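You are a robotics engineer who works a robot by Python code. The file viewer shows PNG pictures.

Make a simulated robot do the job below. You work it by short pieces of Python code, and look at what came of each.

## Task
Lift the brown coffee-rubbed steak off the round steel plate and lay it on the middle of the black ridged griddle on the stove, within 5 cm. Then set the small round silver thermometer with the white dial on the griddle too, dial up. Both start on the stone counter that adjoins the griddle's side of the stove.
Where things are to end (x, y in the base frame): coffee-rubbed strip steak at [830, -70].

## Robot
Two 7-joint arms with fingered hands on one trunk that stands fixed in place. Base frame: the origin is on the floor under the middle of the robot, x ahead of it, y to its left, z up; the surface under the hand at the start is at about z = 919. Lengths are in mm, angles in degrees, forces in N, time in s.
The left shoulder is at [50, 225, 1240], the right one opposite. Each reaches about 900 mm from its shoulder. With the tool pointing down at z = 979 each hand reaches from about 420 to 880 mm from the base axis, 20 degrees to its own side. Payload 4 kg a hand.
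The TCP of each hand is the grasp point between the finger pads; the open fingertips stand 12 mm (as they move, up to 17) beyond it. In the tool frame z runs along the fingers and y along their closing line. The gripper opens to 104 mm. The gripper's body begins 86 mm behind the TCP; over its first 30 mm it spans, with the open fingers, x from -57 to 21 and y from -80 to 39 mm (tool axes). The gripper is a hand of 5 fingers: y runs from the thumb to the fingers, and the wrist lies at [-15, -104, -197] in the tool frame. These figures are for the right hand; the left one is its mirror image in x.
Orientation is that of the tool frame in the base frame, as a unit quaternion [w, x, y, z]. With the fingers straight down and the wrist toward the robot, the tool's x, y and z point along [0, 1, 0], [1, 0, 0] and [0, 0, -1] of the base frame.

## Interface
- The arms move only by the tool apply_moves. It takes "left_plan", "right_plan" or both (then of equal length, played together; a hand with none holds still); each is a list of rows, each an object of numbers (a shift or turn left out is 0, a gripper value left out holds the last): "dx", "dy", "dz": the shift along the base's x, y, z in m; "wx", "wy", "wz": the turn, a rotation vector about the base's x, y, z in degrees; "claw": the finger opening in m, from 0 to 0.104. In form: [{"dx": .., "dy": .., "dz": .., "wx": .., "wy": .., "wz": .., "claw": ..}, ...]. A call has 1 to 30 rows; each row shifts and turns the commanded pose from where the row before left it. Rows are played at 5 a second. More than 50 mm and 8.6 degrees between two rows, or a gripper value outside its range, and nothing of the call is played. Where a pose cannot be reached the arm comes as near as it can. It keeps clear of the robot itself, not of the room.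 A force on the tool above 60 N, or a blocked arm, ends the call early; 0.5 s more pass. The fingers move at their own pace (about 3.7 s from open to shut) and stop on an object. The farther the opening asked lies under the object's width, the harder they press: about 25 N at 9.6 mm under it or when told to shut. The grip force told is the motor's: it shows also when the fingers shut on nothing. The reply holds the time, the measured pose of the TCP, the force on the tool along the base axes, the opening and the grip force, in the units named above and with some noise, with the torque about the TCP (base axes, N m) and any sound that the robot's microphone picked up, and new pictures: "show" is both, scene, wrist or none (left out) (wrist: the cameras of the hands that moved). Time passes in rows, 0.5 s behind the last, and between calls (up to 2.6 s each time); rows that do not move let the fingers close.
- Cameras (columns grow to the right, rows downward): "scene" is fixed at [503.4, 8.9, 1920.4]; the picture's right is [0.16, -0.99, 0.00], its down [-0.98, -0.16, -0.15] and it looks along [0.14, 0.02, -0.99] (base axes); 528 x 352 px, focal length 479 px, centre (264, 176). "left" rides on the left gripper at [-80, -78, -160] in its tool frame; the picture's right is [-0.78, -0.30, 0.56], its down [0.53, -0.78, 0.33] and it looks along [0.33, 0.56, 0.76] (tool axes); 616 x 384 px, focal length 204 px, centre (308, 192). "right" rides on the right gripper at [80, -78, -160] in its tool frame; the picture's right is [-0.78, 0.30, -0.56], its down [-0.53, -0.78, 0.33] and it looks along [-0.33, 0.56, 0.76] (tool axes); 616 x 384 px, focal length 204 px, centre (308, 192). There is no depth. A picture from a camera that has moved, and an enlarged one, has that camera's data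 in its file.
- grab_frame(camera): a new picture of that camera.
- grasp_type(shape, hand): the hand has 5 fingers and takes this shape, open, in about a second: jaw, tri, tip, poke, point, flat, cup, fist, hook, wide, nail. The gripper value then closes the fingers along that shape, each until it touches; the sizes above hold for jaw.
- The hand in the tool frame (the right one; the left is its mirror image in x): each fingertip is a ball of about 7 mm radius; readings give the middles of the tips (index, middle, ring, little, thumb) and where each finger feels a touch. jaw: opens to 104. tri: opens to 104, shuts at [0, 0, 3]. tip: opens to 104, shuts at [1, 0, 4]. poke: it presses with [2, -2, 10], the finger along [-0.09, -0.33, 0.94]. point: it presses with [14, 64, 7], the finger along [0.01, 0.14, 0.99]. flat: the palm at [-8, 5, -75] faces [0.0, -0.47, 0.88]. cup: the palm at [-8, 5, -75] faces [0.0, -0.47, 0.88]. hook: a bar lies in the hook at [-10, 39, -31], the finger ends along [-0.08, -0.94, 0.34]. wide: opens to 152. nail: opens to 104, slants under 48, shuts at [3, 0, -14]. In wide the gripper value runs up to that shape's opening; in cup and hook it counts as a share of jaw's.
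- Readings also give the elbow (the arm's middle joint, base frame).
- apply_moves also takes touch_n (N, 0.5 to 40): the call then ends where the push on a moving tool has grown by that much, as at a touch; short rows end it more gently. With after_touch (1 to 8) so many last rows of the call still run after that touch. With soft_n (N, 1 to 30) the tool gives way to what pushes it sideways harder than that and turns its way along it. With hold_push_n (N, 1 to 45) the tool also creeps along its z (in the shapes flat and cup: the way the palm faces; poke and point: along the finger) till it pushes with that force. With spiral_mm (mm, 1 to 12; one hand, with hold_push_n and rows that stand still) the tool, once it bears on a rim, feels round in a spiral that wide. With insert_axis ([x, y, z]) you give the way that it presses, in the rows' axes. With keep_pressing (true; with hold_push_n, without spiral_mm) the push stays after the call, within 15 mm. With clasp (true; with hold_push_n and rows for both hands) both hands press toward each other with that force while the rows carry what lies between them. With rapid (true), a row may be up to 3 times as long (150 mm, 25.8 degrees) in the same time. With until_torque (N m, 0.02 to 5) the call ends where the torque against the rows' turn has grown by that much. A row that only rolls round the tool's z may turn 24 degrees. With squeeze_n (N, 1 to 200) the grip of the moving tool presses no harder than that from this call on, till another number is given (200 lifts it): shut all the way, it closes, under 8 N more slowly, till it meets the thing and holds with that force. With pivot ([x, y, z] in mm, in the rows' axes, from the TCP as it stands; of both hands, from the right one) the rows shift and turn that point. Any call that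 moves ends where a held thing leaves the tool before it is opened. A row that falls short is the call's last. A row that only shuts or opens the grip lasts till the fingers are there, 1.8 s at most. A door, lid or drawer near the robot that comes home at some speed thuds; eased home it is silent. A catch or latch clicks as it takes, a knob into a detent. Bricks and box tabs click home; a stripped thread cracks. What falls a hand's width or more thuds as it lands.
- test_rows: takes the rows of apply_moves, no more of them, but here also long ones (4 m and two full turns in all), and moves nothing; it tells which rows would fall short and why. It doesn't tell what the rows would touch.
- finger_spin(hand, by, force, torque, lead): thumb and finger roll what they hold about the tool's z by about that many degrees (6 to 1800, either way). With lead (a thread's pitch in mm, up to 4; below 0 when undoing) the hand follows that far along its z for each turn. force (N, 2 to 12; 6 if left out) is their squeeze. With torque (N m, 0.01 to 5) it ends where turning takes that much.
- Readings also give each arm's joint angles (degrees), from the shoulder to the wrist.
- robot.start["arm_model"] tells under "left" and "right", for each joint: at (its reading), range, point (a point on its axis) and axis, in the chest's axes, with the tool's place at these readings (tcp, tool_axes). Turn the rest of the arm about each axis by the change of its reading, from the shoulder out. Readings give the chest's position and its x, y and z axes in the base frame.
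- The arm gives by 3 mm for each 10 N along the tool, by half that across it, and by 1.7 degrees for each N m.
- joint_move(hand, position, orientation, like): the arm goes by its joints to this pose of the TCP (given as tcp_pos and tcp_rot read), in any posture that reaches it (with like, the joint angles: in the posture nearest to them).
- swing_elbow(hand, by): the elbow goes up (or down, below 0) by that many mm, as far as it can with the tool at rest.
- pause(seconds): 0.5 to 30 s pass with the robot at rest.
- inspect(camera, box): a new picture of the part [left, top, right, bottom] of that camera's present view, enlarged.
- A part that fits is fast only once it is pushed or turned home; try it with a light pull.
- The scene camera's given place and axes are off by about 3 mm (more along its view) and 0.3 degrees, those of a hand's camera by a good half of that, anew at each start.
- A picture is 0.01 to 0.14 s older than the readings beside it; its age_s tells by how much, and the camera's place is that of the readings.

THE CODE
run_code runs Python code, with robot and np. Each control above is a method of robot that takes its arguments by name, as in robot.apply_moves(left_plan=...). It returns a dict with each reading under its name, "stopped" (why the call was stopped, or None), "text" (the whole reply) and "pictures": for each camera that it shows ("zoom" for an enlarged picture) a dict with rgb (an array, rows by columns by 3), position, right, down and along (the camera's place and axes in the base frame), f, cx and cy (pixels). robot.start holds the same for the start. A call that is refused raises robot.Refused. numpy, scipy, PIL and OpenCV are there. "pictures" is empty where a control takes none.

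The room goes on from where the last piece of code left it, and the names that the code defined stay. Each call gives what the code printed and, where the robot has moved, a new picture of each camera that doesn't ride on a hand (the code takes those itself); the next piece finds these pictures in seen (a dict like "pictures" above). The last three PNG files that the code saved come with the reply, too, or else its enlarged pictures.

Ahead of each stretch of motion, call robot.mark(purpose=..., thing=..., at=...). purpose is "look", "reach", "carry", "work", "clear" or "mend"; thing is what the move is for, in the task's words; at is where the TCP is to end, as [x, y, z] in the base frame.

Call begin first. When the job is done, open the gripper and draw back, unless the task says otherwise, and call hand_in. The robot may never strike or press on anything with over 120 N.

Request:
begin()

```text
The code runs in /workdir/runs/start0.
time: 0.0
left_tcp_pos: [550.7, 269.0, 1127.9]
left_tcp_rot: [-0.001, 0.707, 0.708, 0.0]
left_contact_force: [0.6, -0.5, 0.5]
left_torque: [0.02, 0.02, 0.0]
left_width: 103.5
left_grip_force: 0.0
left_shape: jaw
left_fingertips: [[-6.4, 58.2, 2.9], [10.8, 58.3, 3.9], [27.1, 59.7, -0.5], [43.0, 57.1, -19.2], [0.6, -58.7, 1.7]]
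left_joint angles: [63.1, 51.9, -39.5, 112.8, 56.1, -96.6, 42.1]
left_elbow: [260.4, 494.9, 1150.7]
right_tcp_pos: [610.6, -219.8, 1148.2]
right_tcp_rot: [0.0, 0.707, 0.707, 0.0]
right_contact_force: [0.1, 0.6, -0.6]
right_torque: [-0.01, 0.01, 0.0]
right_width: 103.5
right_grip_force: 0.1
right_shape: jaw
right_fingertips: [[6.5, 58.0, 3.3], [-11.6, 58.8, 4.6], [-27.9, 59.3, 0.3], [-43.2, 56.5, -18.2], [-0.6, -59.1, 2.7]]
right_joint angles: [78.8, 44.3, -56.6, 100.0, 57.5, -91.5, 45.3]
right_elbow: [308.2, -457.0, 1200.7]
chest position: [0.1, 0.6, 1240.4]
chest axes: [[1.0, 0.0, 0.0], [0.0, 1.0, 0.0], [0.0, 0.0, 1.0]]
at 0 s; pictures: scene
```

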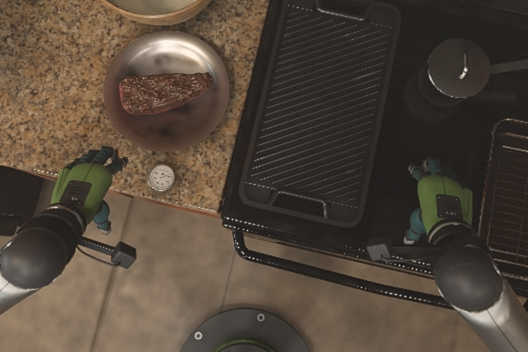

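```python
from PIL import Image
print(robot.start.keys())
p=robot.start['pictures']['scene']
for k in p:
    if k!='rgb': print(k,p[k])
def save(pic,name,s=1):
    im=Image.fromarray(pic['rgb'].astype(np.uint8))
    if s!=1: im=im.resize((int(im.width*s),int(im.height*s)),Image.LANCZOS)
    im.save(name)
z1=robot.inspect(camera='scene',box=[95,20,245,160])['pictures']['zoom']
z2=robot.inspect(camera='scene',box=[125,150,205,210])['pictures']['zoom']
l=robot.grab_frame(camera='left')['pictures']['left']
for q in (z1,z2,l):
    print({k:(v if k!='rgb' else v.shape) for k,v in q.items()})
save(z1,'z1.png');save(z2,'z2.png');save(l,'l.png',2)
print(robot.start['arm_model'])
```

```text
dict_keys(['stopped', 'text', 'time', 'left_tcp_pos', 'left_tcp_rot', 'left_contact_force', 'left_torque', 'left_width', 'left_grip_force', 'left_shape', 'left_fingertips', 'left_joint angles', 'left_elbow', 'right_tcp_pos', 'right_tcp_rot', 'right_contact_force', 'right_torque', 'right_width', 'right_grip_force', 'right_shape', 'right_fingertips', 'right_joint angles', 'right_elbow', 'chest position', 'chest axes', 'pictures', 'arm_model'])
position [ 503.4    8.9 1920.4]
right [ 0.1581 -0.9874  0.    ]
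down [-0.9767 -0.1564 -0.1468]
along [ 0.1449  0.0232 -0.9892]
f 478.6
cx 264.0
cy 176.0
age_s 0.023
{'position': array([ 503.4,    8.9, 1920.4]), 'right': array([ 0.1581, -0.9874,  0.    ]), 'down': array([-0.9767, -0.1564, -0.1468]), 'along': array([ 0.1449,  0.0232, -0.9892]), 'f': 1203.4, 'cx': 500.3, 'cy': 392.2, 'age_s': 0.023, 'rgb': (352, 528, 3)}
{'position': array([ 503.4,    8.9, 1920.4]), 'right': array([ 0.1581, -0.9874,  0.    ]), 'down': array([-0.9767, -0.1564, -0.1468]), 'along': array([ 0.1449,  0.0232, -0.9892]), 'f': 2808.0, 'cx': 844.8, 'cy': 152.5, 'age_s': 0.023, 'rgb': (352, 528, 3)}
{'position': array([ 473.8,  189.8, 1288.3]), 'right': array([-0.2964, -0.7753, -0.5577]), 'down': array([-0.7764,  0.5357, -0.3321]), 'along': array([ 0.5563,  0.3346, -0.7607]), 'f': 204.5, 'cx': 308.0, 'cy': 192.0, 'age_s': 0.024, 'rgb': (384, 616, 3)}
{'left': {'at': [63.1, 51.89, -39.48, 112.85, 56.08, -96.58, 42.14], 'range': [[-66.0, 170.0], [-23.0, 147.0], [-147.0, 147.0], [2.0, 144.0], [-164.0, 164.0], [-115.0, 115.0], [-172.0, 172.0]], 'point': [[50.0, 155.0, 0.0], [50.0, 225.0, 0.0], [107.8, 307.6, -29.3], [258.5, 492.5, -88.5], [329.7, 433.6, -33.6], [446.2, 283.9, 86.2], [479.3, 283.9, 42.3]], 'axis': [[0.0, -1.0, 0.0], [0.4524, 0.0, 0.8918], [-0.5504, -0.7869, 0.2792], [0.254, -0.4763, -0.8418], [-0.5193, 0.6671, -0.5342], [-0.5354, -0.7411, -0.405], [-0.6022, -0.0013, 0.7983]], 'slides': [False, False, False, False, False, False, False], 'tcp': [550.8, 269.2, -111.0], 'tool_axes': [[-0.0003, 1.0, 0.0014], [1.0, 0.0003, 0.0005], [0.0005, 0.0014, -1.0]]}, 'right': {'at': [78.79, 44.25, -56.6, 100.01, 57.47, -91.51, 45.29], 'range': [[-66.0, 170.0], [-23.0, 147.0], [-147.0, 147.0], [2.0, 144.0], [-164.0, 164.0], [-115.0, 115.0], [-172.0, 172.0]], 'point':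 [[50.0, -155.0, 0.0], [50.0, -225.0, 0.0], [123.8, -298.3, -14.6], [309.5, -457.3, -40.2], [383.3, -393.9, 5.5], [505.9, -234.6, 105.2], [539.0, -234.6, 61.3]], 'axis': [[0.0, -1.0, 0.0], [-0.1944, 0.0, -0.9809], [0.7026, -0.6978, -0.1392], [-0.2145, -0.3943, 0.8936], [0.546, 0.7102, 0.4444], [0.5675, -0.7037, 0.4274], [0.6017, 0.0001, -0.7987]], 'slides': [False, False, False, False, False, False, False], 'tcp': [610.3, -219.5, -92.1], 'tool_axes': [[0.0002, 1.0, 0.0003], [1.0, -0.0002, -0.0001], [-0.0001, 0.0003, -1.0]]}}
at 0 s; pictures: z1.png, z2.png, l.png
```

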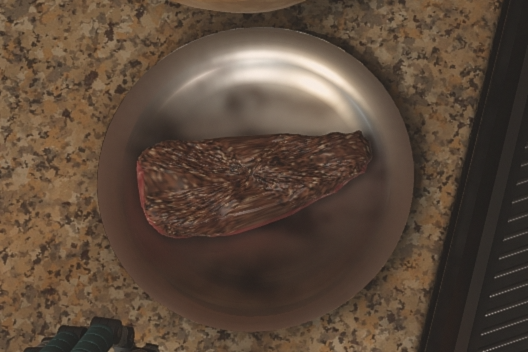

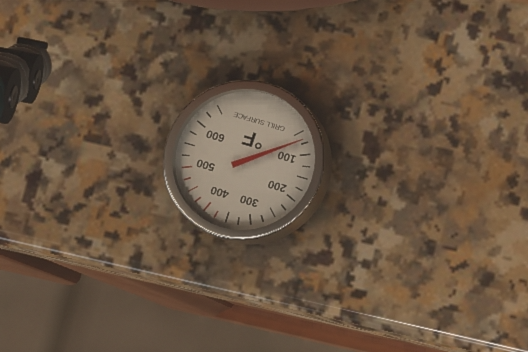

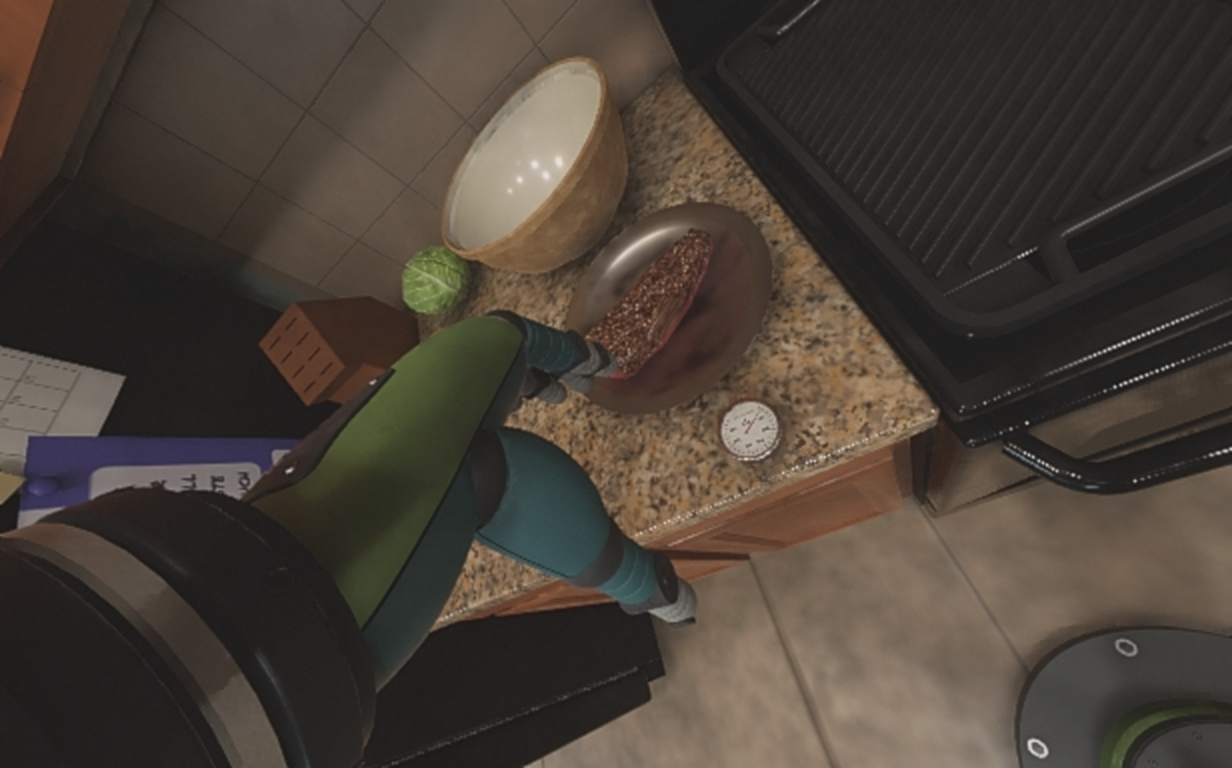

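```python
lz1=robot.inspect(camera='left',box=[270,90,400,215])['pictures']['zoom']
lz2=robot.inspect(camera='left',box=[345,190,405,240])['pictures']['zoom']
r=robot.grab_frame(camera='right')['pictures']['right']
for q in (lz1,lz2,r):
    print({k:(v if k!='rgb' else v.shape) for k,v in q.items()})
save(lz1,'z1.png',2);save(lz2,'z2.png',2);save(r,'r.png',2)
```

```text
{'position': array([ 473.8,  189.8, 1288.3]), 'right': array([-0.2964, -0.7753, -0.5577]), 'down': array([-0.7764,  0.5357, -0.3321]), 'along': array([ 0.5563,  0.3346, -0.7607]), 'f': 628.2, 'cx': 225.1, 'cy': 313.3, 'age_s': 0.024, 'rgb': (384, 616, 3)}
{'position': array([ 473.8,  189.8, 1288.3]), 'right': array([-0.2964, -0.7753, -0.5577]), 'down': array([-0.7764,  0.5357, -0.3321]), 'along': array([ 0.5563,  0.3346, -0.7607]), 'f': 1570.5, 'cx': -206.6, 'cy': 15.4, 'age_s': 0.024, 'rgb': (384, 616, 3)}
{'position': array([ 533.7, -139.6, 1309. ]), 'right': array([ 0.2956, -0.7765,  0.5564]), 'down': array([-0.7771, -0.5343, -0.3327]), 'along': array([ 0.5557, -0.334 , -0.7613]), 'f': 204.5, 'cx': 308.0, 'cy': 192.0, 'age_s': 0.043, 'rgb': (384, 616, 3)}
at 0 s; pictures: z1.png, z2.png, r.png
```

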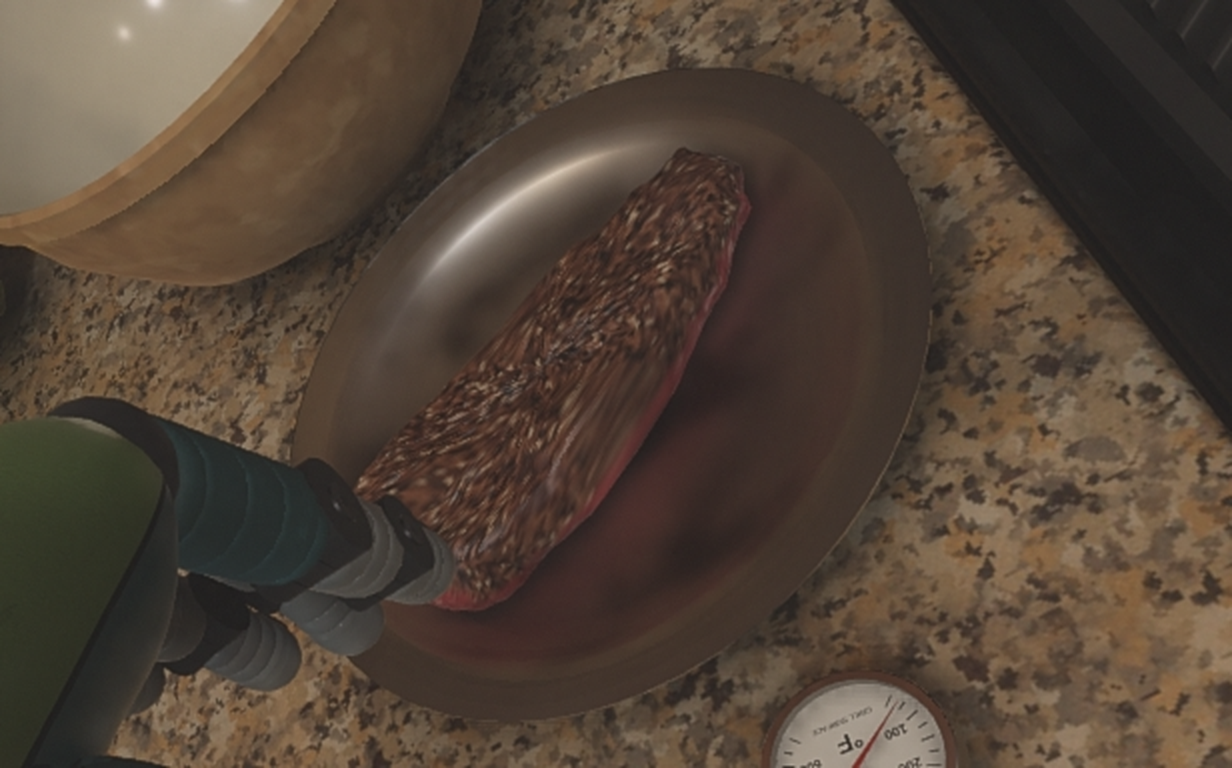

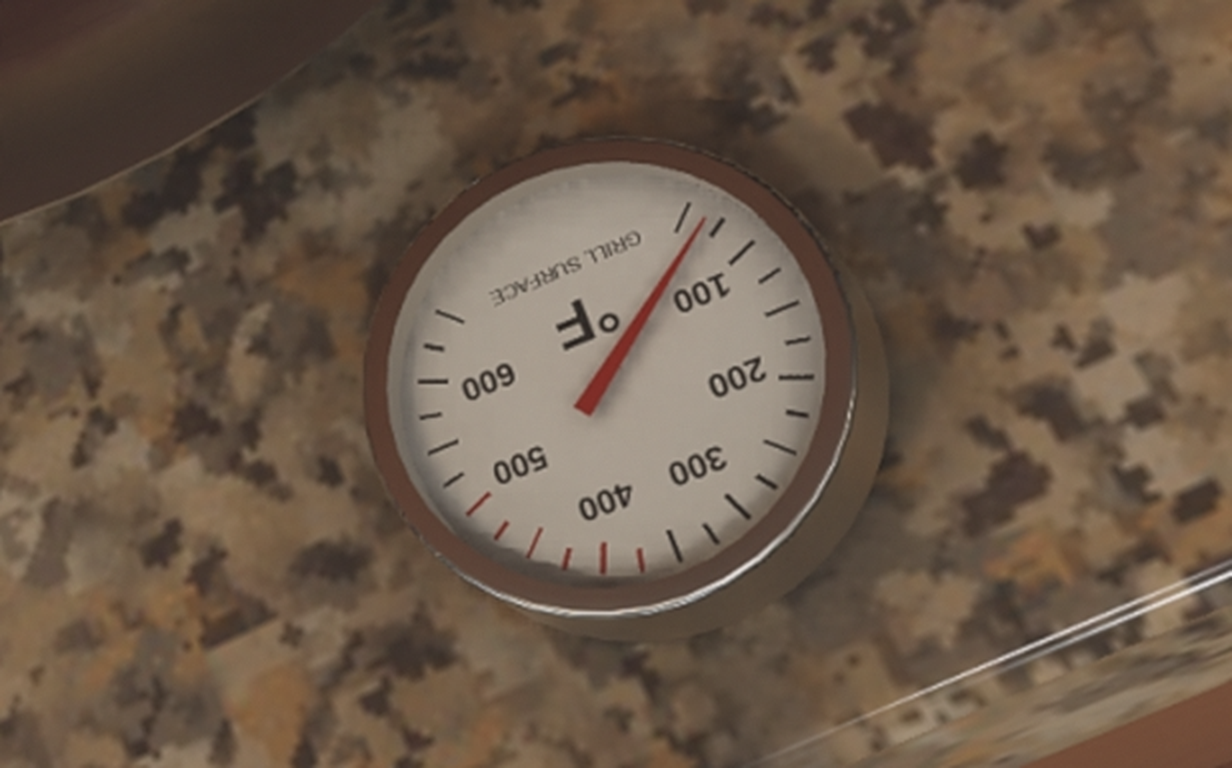

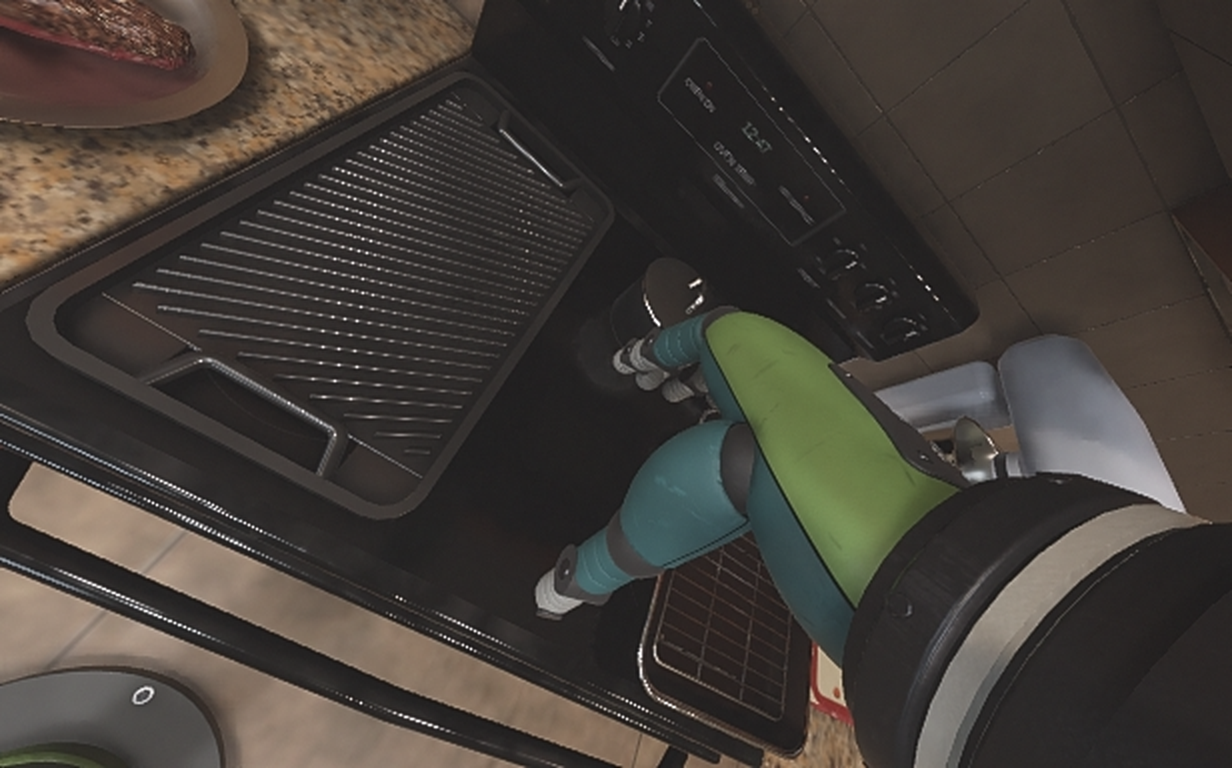

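```python
def ray(p,u,v):
    d=np.array(p['along'])+np.array(p['right'])*(u-p['cx'])/p['f']+np.array(p['down'])*(v-p['cy'])/p['f']
    return np.array(p['position'],float),d/np.linalg.norm(d)
def onz(p,u,v,z):
    o,d=ray(p,u,v); return o+d*(z-o[2])/d[2]
def tri(*obs):
    A=np.zeros((3,3));b=np.zeros(3);rs=[]
    for p,u,v in obs:
        o,d=ray(p,u,v);M=np.eye(3)-np.outer(d,d);A+=M;b+=M@o;rs.append((o,M))
    x=np.linalg.solve(A,b)
    return x.round(1),[round(float(np.linalg.norm(M@(x-o))),1) for o,M in rs]
def proj(p,X):
    d=np.array(X,float)-p['position']
    z=d@p['along']
    return np.array([p['cx']+p['f']*(d@p['right'])/z,p['cy']+p['f']*(d@p['down'])/z]).T
sc=robot.start['pictures']['scene']
print('needle base',tri((z2,233,164.5),(lz2,584/2,410/2)))
print('needle tip',tri((z2,303,140),(lz2,705/2,217/2)))
print('400',tri((z2,219,193),(lz2,606/2,502/2)))
print('600',tri((z2,215,136),(lz2,488/2,381/2)))
print('steak tip far corner',tri((z1,360,131),(lz1,683/2,149/2)))
print('steak near-left corner',tri((z1,166,235),(lz1,475/2,600/2)))
import cv2
def ortho(p,z,x0,x1,y0,y1,s):
    # image: up=+x, left=+y
    H=int((x1-x0)*s);W=int((y1-y0)*s)
    xs=x1-(np.arange(H)+.5)/s; ys=y1-(np.arange(W)+.5)/s
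    X=np.stack(list(np.meshgrid(xs,ys,indexing='ij'))+[np.full((H,W),z)],-1).reshape(-1,3)
    uv=proj(p,X).reshape(H,W,2).astype(np.float32)-0.5
    return cv2.remap(p['rgb'].astype(np.uint8),uv[...,0],uv[...,1],cv2.INTER_CUBIC)
def grid(im,x0,x1,y0,y1,s,step=20):
    im=np.ascontiguousarray(im);ov=im.copy()
    for x in range(int(np.ceil(x0/step))*step,int(x1)+1,step):
        v=int((x1-x)*s);cv2.line(ov,(0,v),(im.shape[1],v),(0,255,255),1)
    for y in range(int(np.ceil(y0/step))*step,int(y1)+1,step):
        u=int((y1-y)*s);cv2.line(ov,(u,0),(u,im.shape[0]),(0,255,255),1)
    im=cv2.addWeighted(im,.78,ov,.22,0)
    for x in range(int(np.ceil(x0/step))*step,int(x1)+1,step):
        v=int((x1-x)*s);cv2.putText(im,str(x),(0,v),0,.35,(255,255,0),1)
    for y in range(int(np.ceil(y0/step))*step,int(y1)+1,step):
        u=int((y1-y)*s);cv2.putText(im,str(y),(u,12),0,.35,(255,255,0),1)
    return im
def gam(im,g=.7): return (255*(im/255.)**g).astype(np.uint8)
B=(660,960,90,390,2.6)
Image.fromarray(np.hstack([grid(gam(ortho(q,945,*B)),*B) for q in (z1,lz1)])).save('o1.png')
gz=robot.inspect(camera='scene',box=[200,0,440,240])['pictures']['zoom']
B=(540,1120,-240,100,1.5)
Image.fromarray(np.hstack([grid(gam(ortho(q,945,*B),.55),*B,step=50) for q in (gz,r,l)])).save('o2.png')
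rz=robot.inspect(camera='right',box=[0,0,130,80])['pictures']['zoom'];save(rz,'rz.png',2)
```

```text
needle base (array([609.8, 246.7, 927.8]), [0.5, 0.5])
needle tip (array([622.2, 223.3, 930. ]), [0.5, 0.5])
400 (array([598.9, 249.7, 927.8]), [0.5, 0.5])
600 (array([619. , 255.1, 927.3]), [0.5, 0.5])
steak tip far corner (array([849.6, 184.5, 940.6]), [0.7, 0.7])
steak near-left corner (array([735.5, 331.9, 935.3]), [0.1, 0.1])
at 0 s; pictures: o1.png, o2.png, rz.png
```

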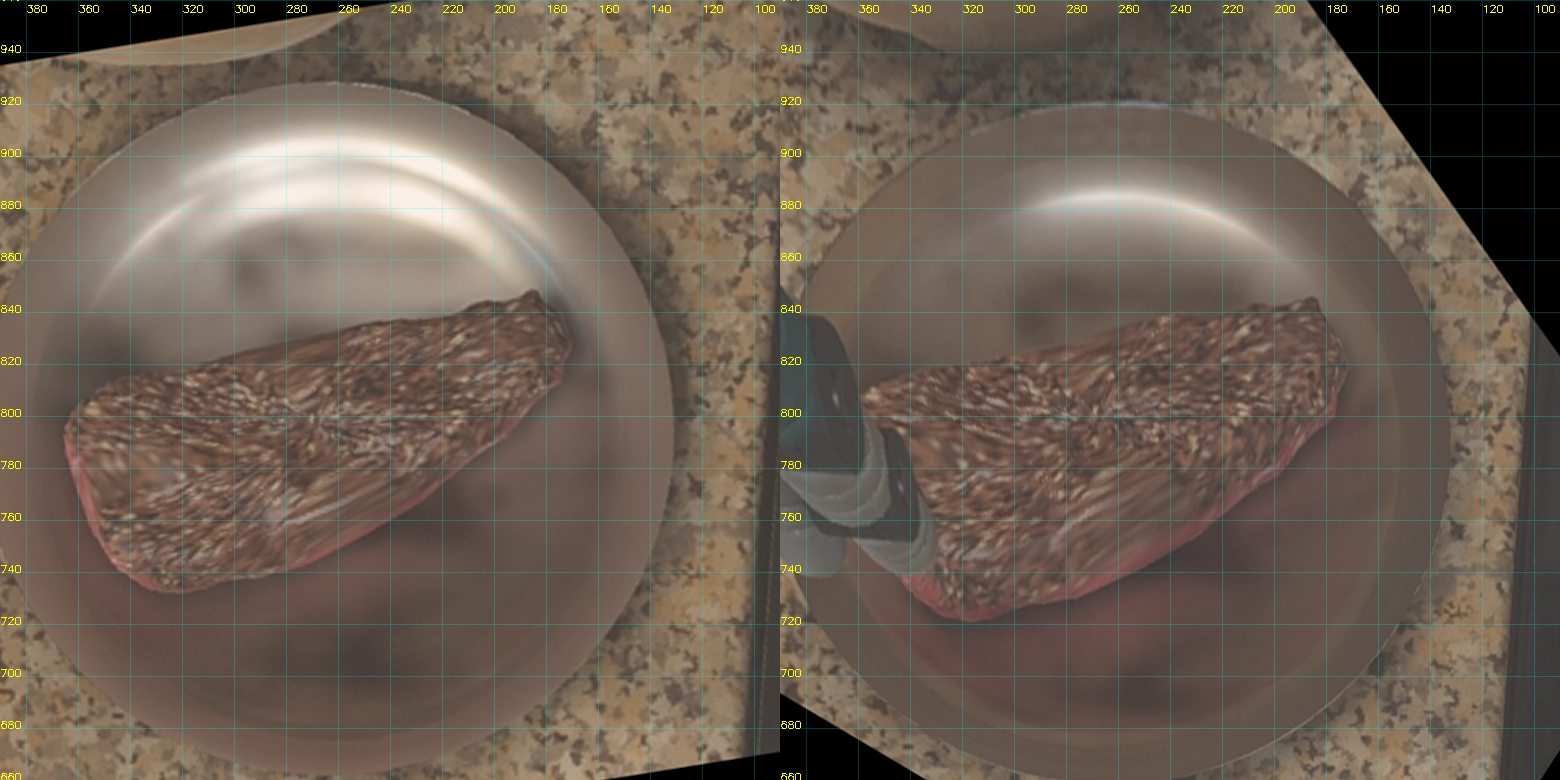

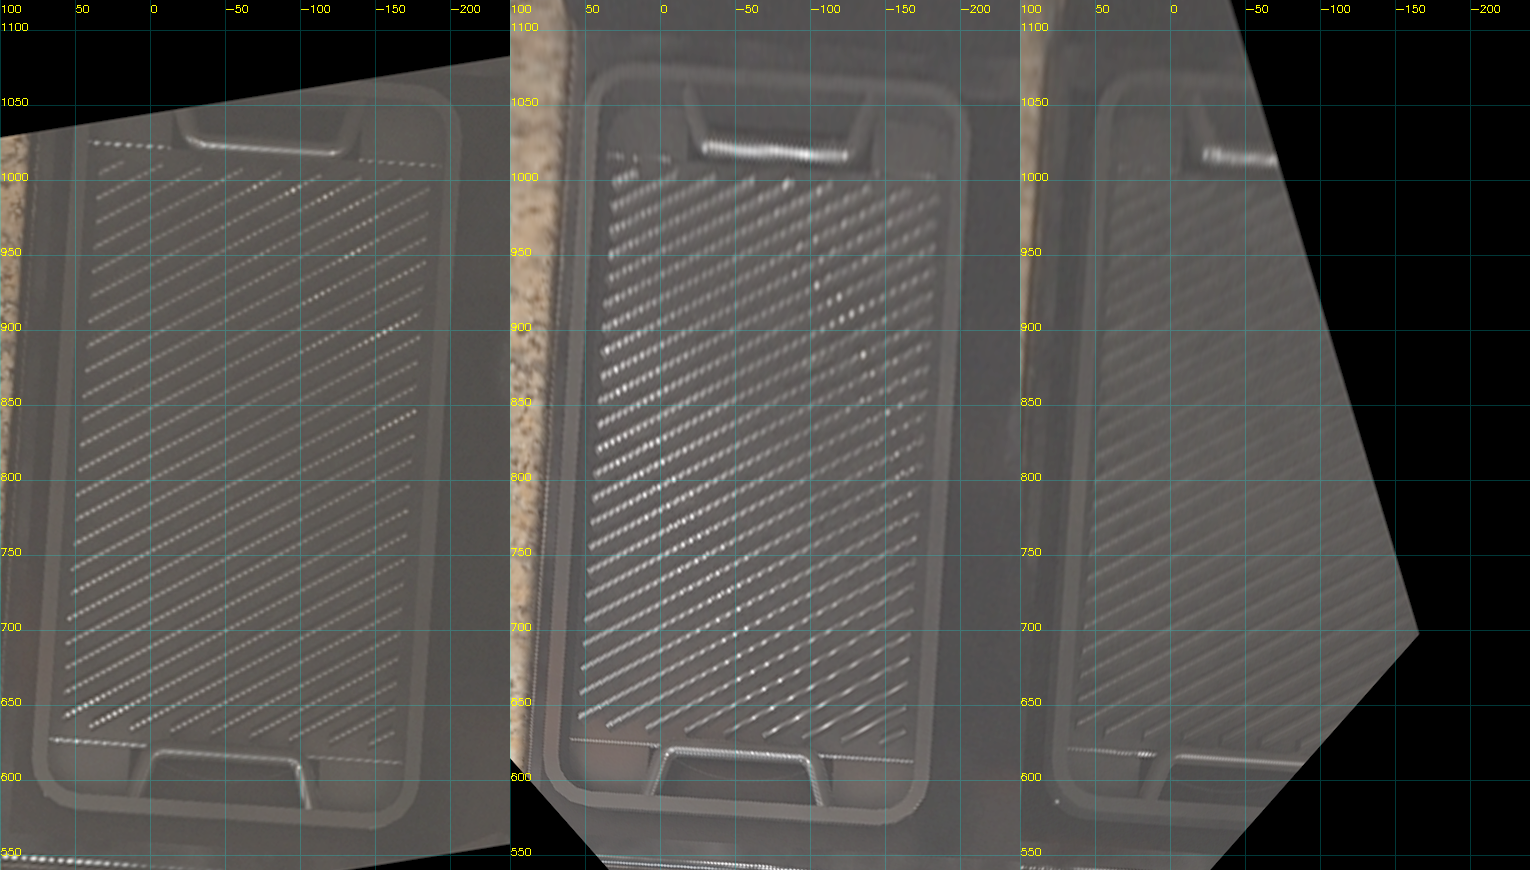

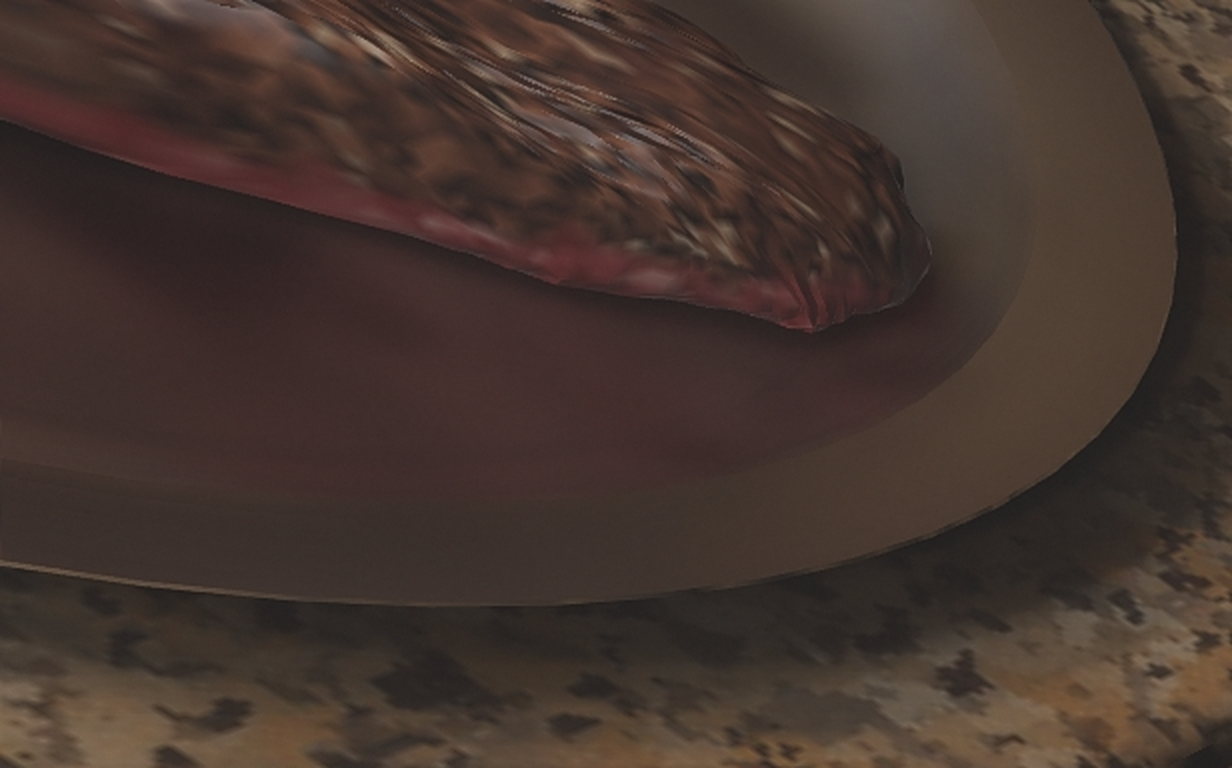

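```python
def patch(p,x,y,z,h,s=1.5):
    im=ortho(p,z,x-h,x+h,y-h,y+h,s).astype(np.float32).mean(2)
    im=cv2.GaussianBlur(im,(0,0),1.0)-cv2.GaussianBlur(im,(0,0),6)
    return im
def sweep(p,q,x,y,zs,h=14,m=3):
    out=[]
    for z in zs:
        a=patch(p,x,y,z,h);b=patch(q,x,y,z,h)
        out.append(np.corrcoef(a.ravel(),b.ravel())[0,1])
    i=int(np.nanargmax(out));z=zs[i]
    a=patch(p,x,y,z,h,3);b=patch(q,x,y,z,h+m,3)
    R=cv2.matchTemplate(b,a,cv2.TM_CCOEFF_NORMED);_,mx,_,loc=cv2.minMaxLoc(R)
    dy=-(loc[0]/3-m);dx=-(loc[1]/3-m)
    return tri((p,*proj(p,[x,y,z])),(q,*proj(q,[x+dx,y+dy,z]))),round(mx,2)
zs=np.arange(900,970,1.)
print('counter')
for xy in [(600,190),(625,195),(610,290),(630,285)]: print(xy,sweep(z2,lz2,*xy,zs,h=10))
for xy in [(700,140),(900,150),(680,170)]: print(xy,sweep(z1,lz1,*xy,zs))
print('steak')
for xy in [(820,200),(815,230),(800,240),(795,265),(810,270),(775,270),(780,295),(760,300),(800,310),(770,315),(750,315)]: print(xy,sweep(z1,lz1,*xy,zs,h=9))
B=(660,960,90,390,1.8)
for z in (920,935):
    Image.fromarray(np.hstack([grid(gam(ortho(q,z,*B)),*B) for q in (z1,lz1,rz)])).save(f'o{z}.png')
gz2=robot.inspect(camera='scene',box=[230,140,380,240])['pictures']['zoom']
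rz2=robot.inspect(camera='right',box=[10,110,250,265])['pictures']['zoom']
lz3=robot.inspect(camera='left',box=[420,55,616,178])['pictures']['zoom']
B=(560,760,-120,90,2.6)
Image.fromarray(np.hstack([grid(gam(ortho(q,940,*B),.55),*B,step=20) for q in (gz2,rz2,lz3)])).save('o2.png')
```

```text
counter
(600, 190) ((array([599.7, 189.7, 915.7]), [0.4, 0.4]), 0.83)
(625, 195) ((array([624.6, 194.5, 916.1]), [0.5, 0.5]), 0.9)
(610, 290) ((array([609.8, 289.3, 914.7]), [0.4, 0.4]), 0.98)
(630, 285) ((array([629.9, 284.6, 914.6]), [0.5, 0.5]), 0.97)
(700, 140) ((array([699.6, 139.5, 915.7]), [0.6, 0.6]), 0.96)
(900, 150) ((array([899.6, 149.3, 916.2]), [0.7, 0.7]), 0.82)
(680, 170) ((array([679.6, 169.5, 916.1]), [0.5, 0.5]), 0.98)
steak
(820, 200) ((array([819.3, 199.2, 948.3]), [0.5, 0.5]), 0.68)
(815, 230) ((array([814.3, 229. , 950.7]), [0.5, 0.5]), 0.73)
(800, 240) ((array([799.4, 239.1, 953.2]), [0.6, 0.6]), 0.71)
(795, 265) ((array([794.3, 263.9, 950.6]), [0.6, 0.6]), 0.57)
(810, 270) ((array([809.3, 268.7, 952.7]), [0.8, 0.8]), 0.62)
(775, 270) ((array([774.4, 268.9, 950.7]), [0.6, 0.6]), 0.85)
(780, 295) ((array([779.8, 294.4, 950.4]), [0.5, 0.5]), 0.81)
(760, 300) ((array([759.7, 299.2, 949.9]), [0.5, 0.5]), 0.8)
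(800, 310) ((array([800.1, 309.5, 949.4]), [0.6, 0.6]), 0.61)
(770, 315) ((array([769.8, 314.2, 952.3]), [0.6, 0.6]), 0.72)
(750, 315) ((array([749.6, 314. , 951.5]), [0.5, 0.5]), 0.64)
at 0 s; pictures: o920.png, o935.png, o2.png
```

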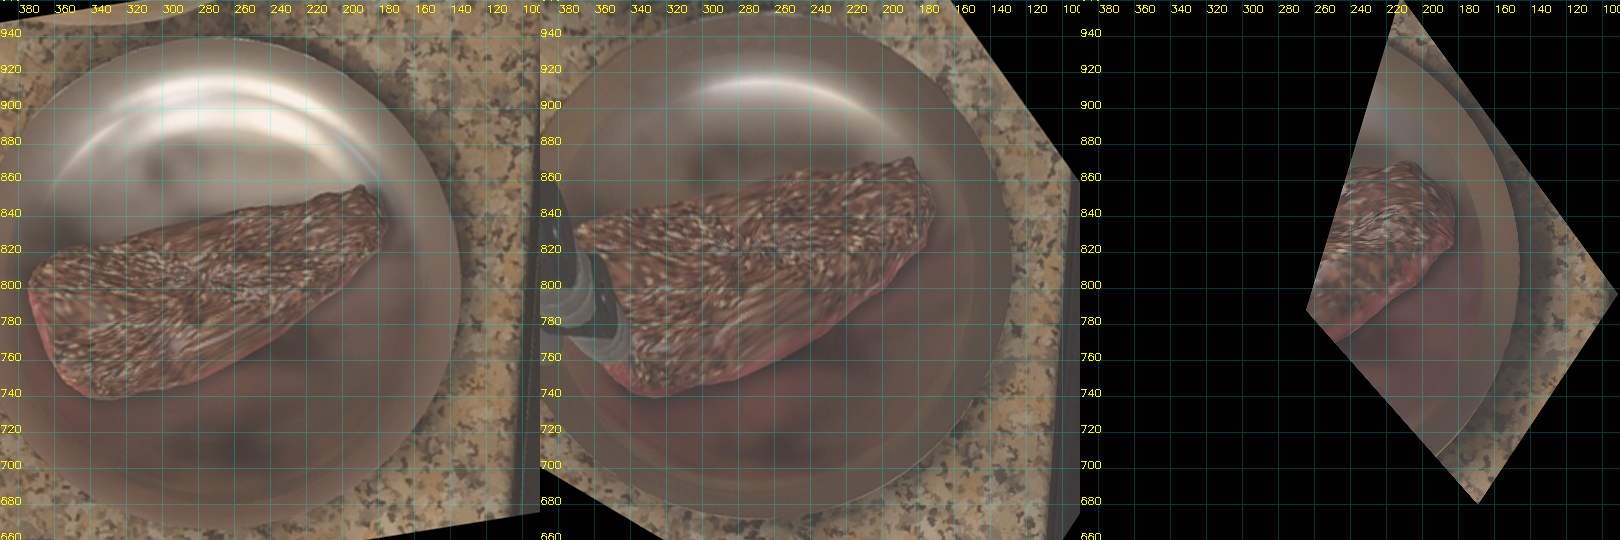

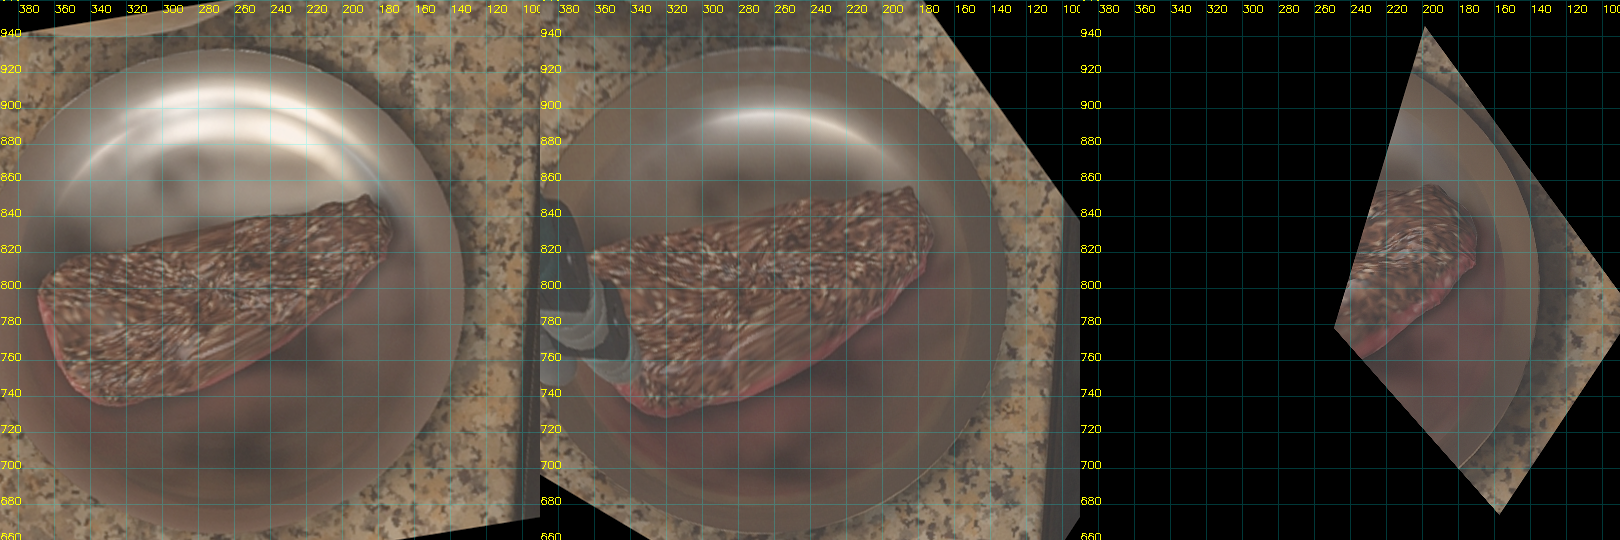

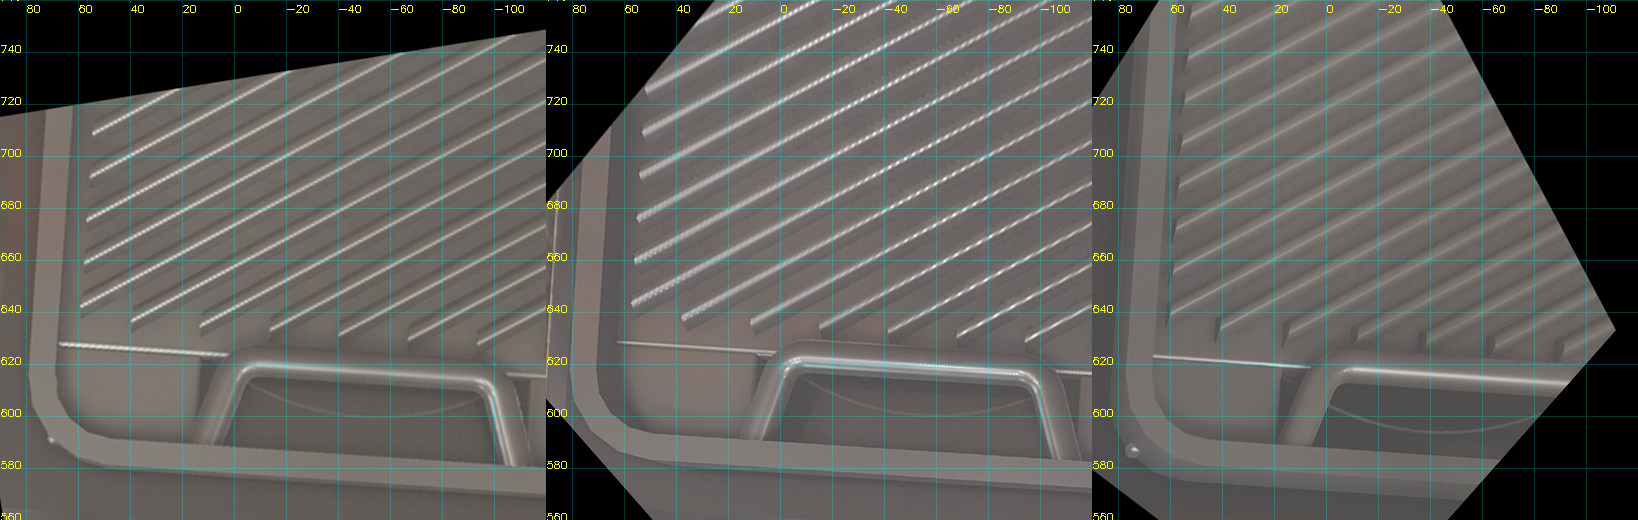

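```python
from scipy.spatial.transform import Rotation as Rot, Slerp
R0=Rot.from_matrix(np.array([[0,1,0],[1,0,0],[0,0,-1.]]).T)
def ori(yaw,lean=0,tilt=0):
    return Rot.from_euler('z',yaw,degrees=True)*Rot.from_euler('y',-tilt,degrees=True)*Rot.from_euler('x',-lean,degrees=True)*R0
def q2R(q): return Rot.from_quat([q[1],q[2],q[3],q[0]])
st=robot.start
def cur(): return np.array(st['left_tcp_pos'],float),q2R(st['left_tcp_rot'])
def row(p0,r0,p1,r1,claw=None):
    d=(np.array(p1,float)-p0)/1000;w=(r1*r0.inv()).as_rotvec(degrees=True)
    o=dict(dx=d[0],dy=d[1],dz=d[2],wx=w[0],wy=w[1],wz=w[2]);o={k:float(v) for k,v in o.items()}
    if claw is not None:o['claw']=float(claw)
    return o
def rows_of(poses,start=None):
    p,r_=start or cur();out=[]
    for t in poses:
        out.append(row(p,r_,*t));p,r_=np.array(t[0],float),t[1]
    return out
# steak outline
pts=[(137,160),(143,149),(160,142),(210,140),(250,136),(283,133),(315,137),(335,132),(360,131),(369,145),(371,160),(365,172),(325,196),(280,219),(230,234),(180,238),(160,234),(147,222),(139,195)]
P=np.array([onz(z1,u,v,935)[:2] for u,v in pts],np.float32)
m=cv2.moments(P);c=np.array([m['m10'],m['m01']])/m['m00']
ang=.5*np.degrees(np.arctan2(2*m['mu11'],m['mu20']-m['mu02']));print('centroid',c,'axis',ang,cv2.minAreaRect(P))
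a=np.radians(18);ey=np.array([np.cos(a),np.sin(a)]);ex=np.array([-np.sin(a),np.cos(a)])
print(np.c_[(P-c)@ex,(P-c)@ey].round(0).tolist())
for lean,tilt in [(0,0),(20,6),(24,7)]:
    Rg=ori(18,lean,tilt)
    print(lean,tilt,'wrist',Rg.apply([15,-104,-197]).round(0),'tips z',Rg.apply(st['left_fingertips'])[:,2].round(1))
    poses=[([786,277,1000],Rg),([786,277,935],Rg),([786,277,1010],Rg)]+[([x,-58,950],Rg) for x in (770,790,800,810,820,830)]
    print(robot.test_rows(left_plan=rows_of(poses))['text'])
```

```text
centroid [793.92733011 276.81657019] axis -70.72471820592379 ((791.8695678710938, 266.04644775390625), (85.80947875976562, 198.82569885253906), 13.475378036499023)
[[87.0, 31.0], [81.0, 40.0], [66.0, 44.0], [24.0, 39.0], [-11.0, 37.0], [-39.0, 35.0], [-65.0, 28.0], [-83.0, 29.0], [-104.0, 27.0], [-110.0, 13.0], [-110.0, 0.0], [-103.0, -10.0], [-67.0, -25.0], [-26.0, -40.0], [17.0, -46.0], [59.0, -43.0], [75.0, -37.0], [85.0, -25.0], [89.0, -0.0]]
0 0 wrist [-104.  -18.  197.] tips z [-2.9 -3.9  0.5 19.2 -1.7]
left hand would fall short: row 4, 5, 6, 7, 8, 9 (row 4: the arm would meet the robot's body; short by 27.0 mm and 0.0 degrees; no clear posture reaches the last pose from here)
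left fingertips at the last pose, as now bent (base frame): [[887.0, -46.0, 948.0], [883.0, -29.0, 947.0], [879.0, -13.0, 951.0], [871.0, 1.0, 970.0], [774.0, -76.0, 949.0]]
20 6 wrist [-141.   40.  168.] tips z [ 5.6 -1.2 -2.5  9.3 -7.9]
left hand would fall short: row 8, 9 (row 8: the arm is stretched; short by 3.0 mm and 0.0 degrees; no clear posture reaches the last pose from here)
left fingertips at the last pose, as now bent (base frame): [[887.0, -46.0, 957.0], [884.0, -31.0, 950.0], [880.0, -14.0, 948.0], [869.0, 4.0, 960.0], [775.0, -77.0, 943.0]]
24 7 wrist [-147.   51.  160.] tips z [ 7.  -0.8 -3.2  7.  -8.9]
left hand would fall short: row 9 (row 9: the arm is stretched; short by 5.0 mm and 0.0 degrees; no clear posture reaches the last pose from here)
left fingertips at the last pose, as now bent (base frame): [[887.0, -46.0, 958.0], [884.0, -31.0, 950.0], [880.0, -15.0, 947.0], [869.0, 4.0, 958.0], [775.0, -77.0, 942.0]]
at 0 s; pictures: scene
```

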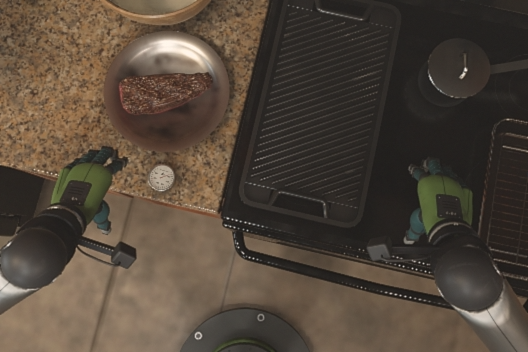

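```python
from math import comb
def bez(ctrl,t):
    n=len(ctrl)-1;return sum(comb(n,i)*(1-t)**(n-i)*t**i*np.array(c_,float) for i,c_ in enumerate(ctrl))
def path(ctrl,R1,n,claw=None,rs=(0,1),start=None,ease=.75):
    p,Ra=start or cur();ctrl=[p]+list(ctrl)
    ts=np.linspace(0,1,400);C=np.array([bez(ctrl,t) for t in ts]);S=np.r_[0,np.cumsum(np.linalg.norm(np.diff(C,axis=0),axis=1))];S/=S[-1]
    sl=Slerp([0,1],Rot.concatenate([Ra,R1]));out=[]
    for i in range(1,n+1):
        u=i/n;s=(1-ease)*u+ease*(3*u*u-2*u**3)
        out.append((bez(ctrl,np.interp(s,S,ts)),sl(float(np.clip((s-rs[0])/(rs[1]-rs[0]),0,1))),claw))
    return out
def chk(rows):
    print('max step',round(max(np.linalg.norm([r_['dx'],r_['dy'],r_['dz']]) for r_ in rows)*1000,1),round(max(np.linalg.norm([r_['wx'],r_['wy'],r_['wz']]) for r_ in rows),1))
def show(o):
    print('\n'.join(l_ for l_ in o['text'].split('\n') if not l_.startswith(('right','chest'))),'| stopped:',o['stopped'])
def go(rows,**k):
    global st
    st=robot.apply_moves(left_plan=rows,**k);show(st);return st
Rg=ori(20,20,6)
rows=rows_of(path([[690,272,1120],[790,276,1060],[790,276,985]],Rg,10));chk(rows)
t=robot.test_rows(left_plan=rows)['text'];print(t)
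if 'would fall short' not in t:
    robot.mark(purpose='reach',thing='coffee-rubbed steak',at=[790,276,940])
    go(rows,show='wrist')
    l2=robot.grab_frame(camera='left')['pictures']['left'];save(l2,'l.png',2)
    u,v=proj(l2,[785,262,935])
    lz4=robot.inspect(camera='left',box=[int(u-130),int(v-100),int(u+130),int(v+100)])['pictures']['zoom'];save(lz4,'z1.png',2)
```

```text
max step 41.2 3.8
every row is in reach
left fingertips at the last pose, as now bent (base frame): [[847.0, 290.0, 991.0], [843.0, 305.0, 985.0], [838.0, 322.0, 983.0], [827.0, 339.0, 995.0], [735.0, 255.0, 978.0]]
time: 2.5
left_tcp_pos: [791.0, 277.2, 986.3]
left_tcp_rot: [0.173, 0.573, 0.799, -0.055]
left_contact_force: [-0.5, -0.7, -0.4]
left_torque: [0.02, 0.01, 0.03]
left_width: 103.7
left_grip_force: 0.0
left_shape: jaw
left_fingertips: [[-6.4, 58.2, 2.9], [10.8, 58.3, 3.9], [27.1, 59.7, -0.5], [43.0, 57.1, -19.2], [0.6, -58.7, 1.7]]
left_joint angles: [60.1, 28.8, -41.2, 60.0, 38.4, -56.3, 43.4]
left_elbow: [331.1, 383.3, 1095.9]
left joints allow a turn about the tool's z of: [60.0, -70.0] | stopped: None
at 2 s; pictures: scene, l.png, z1.png
```

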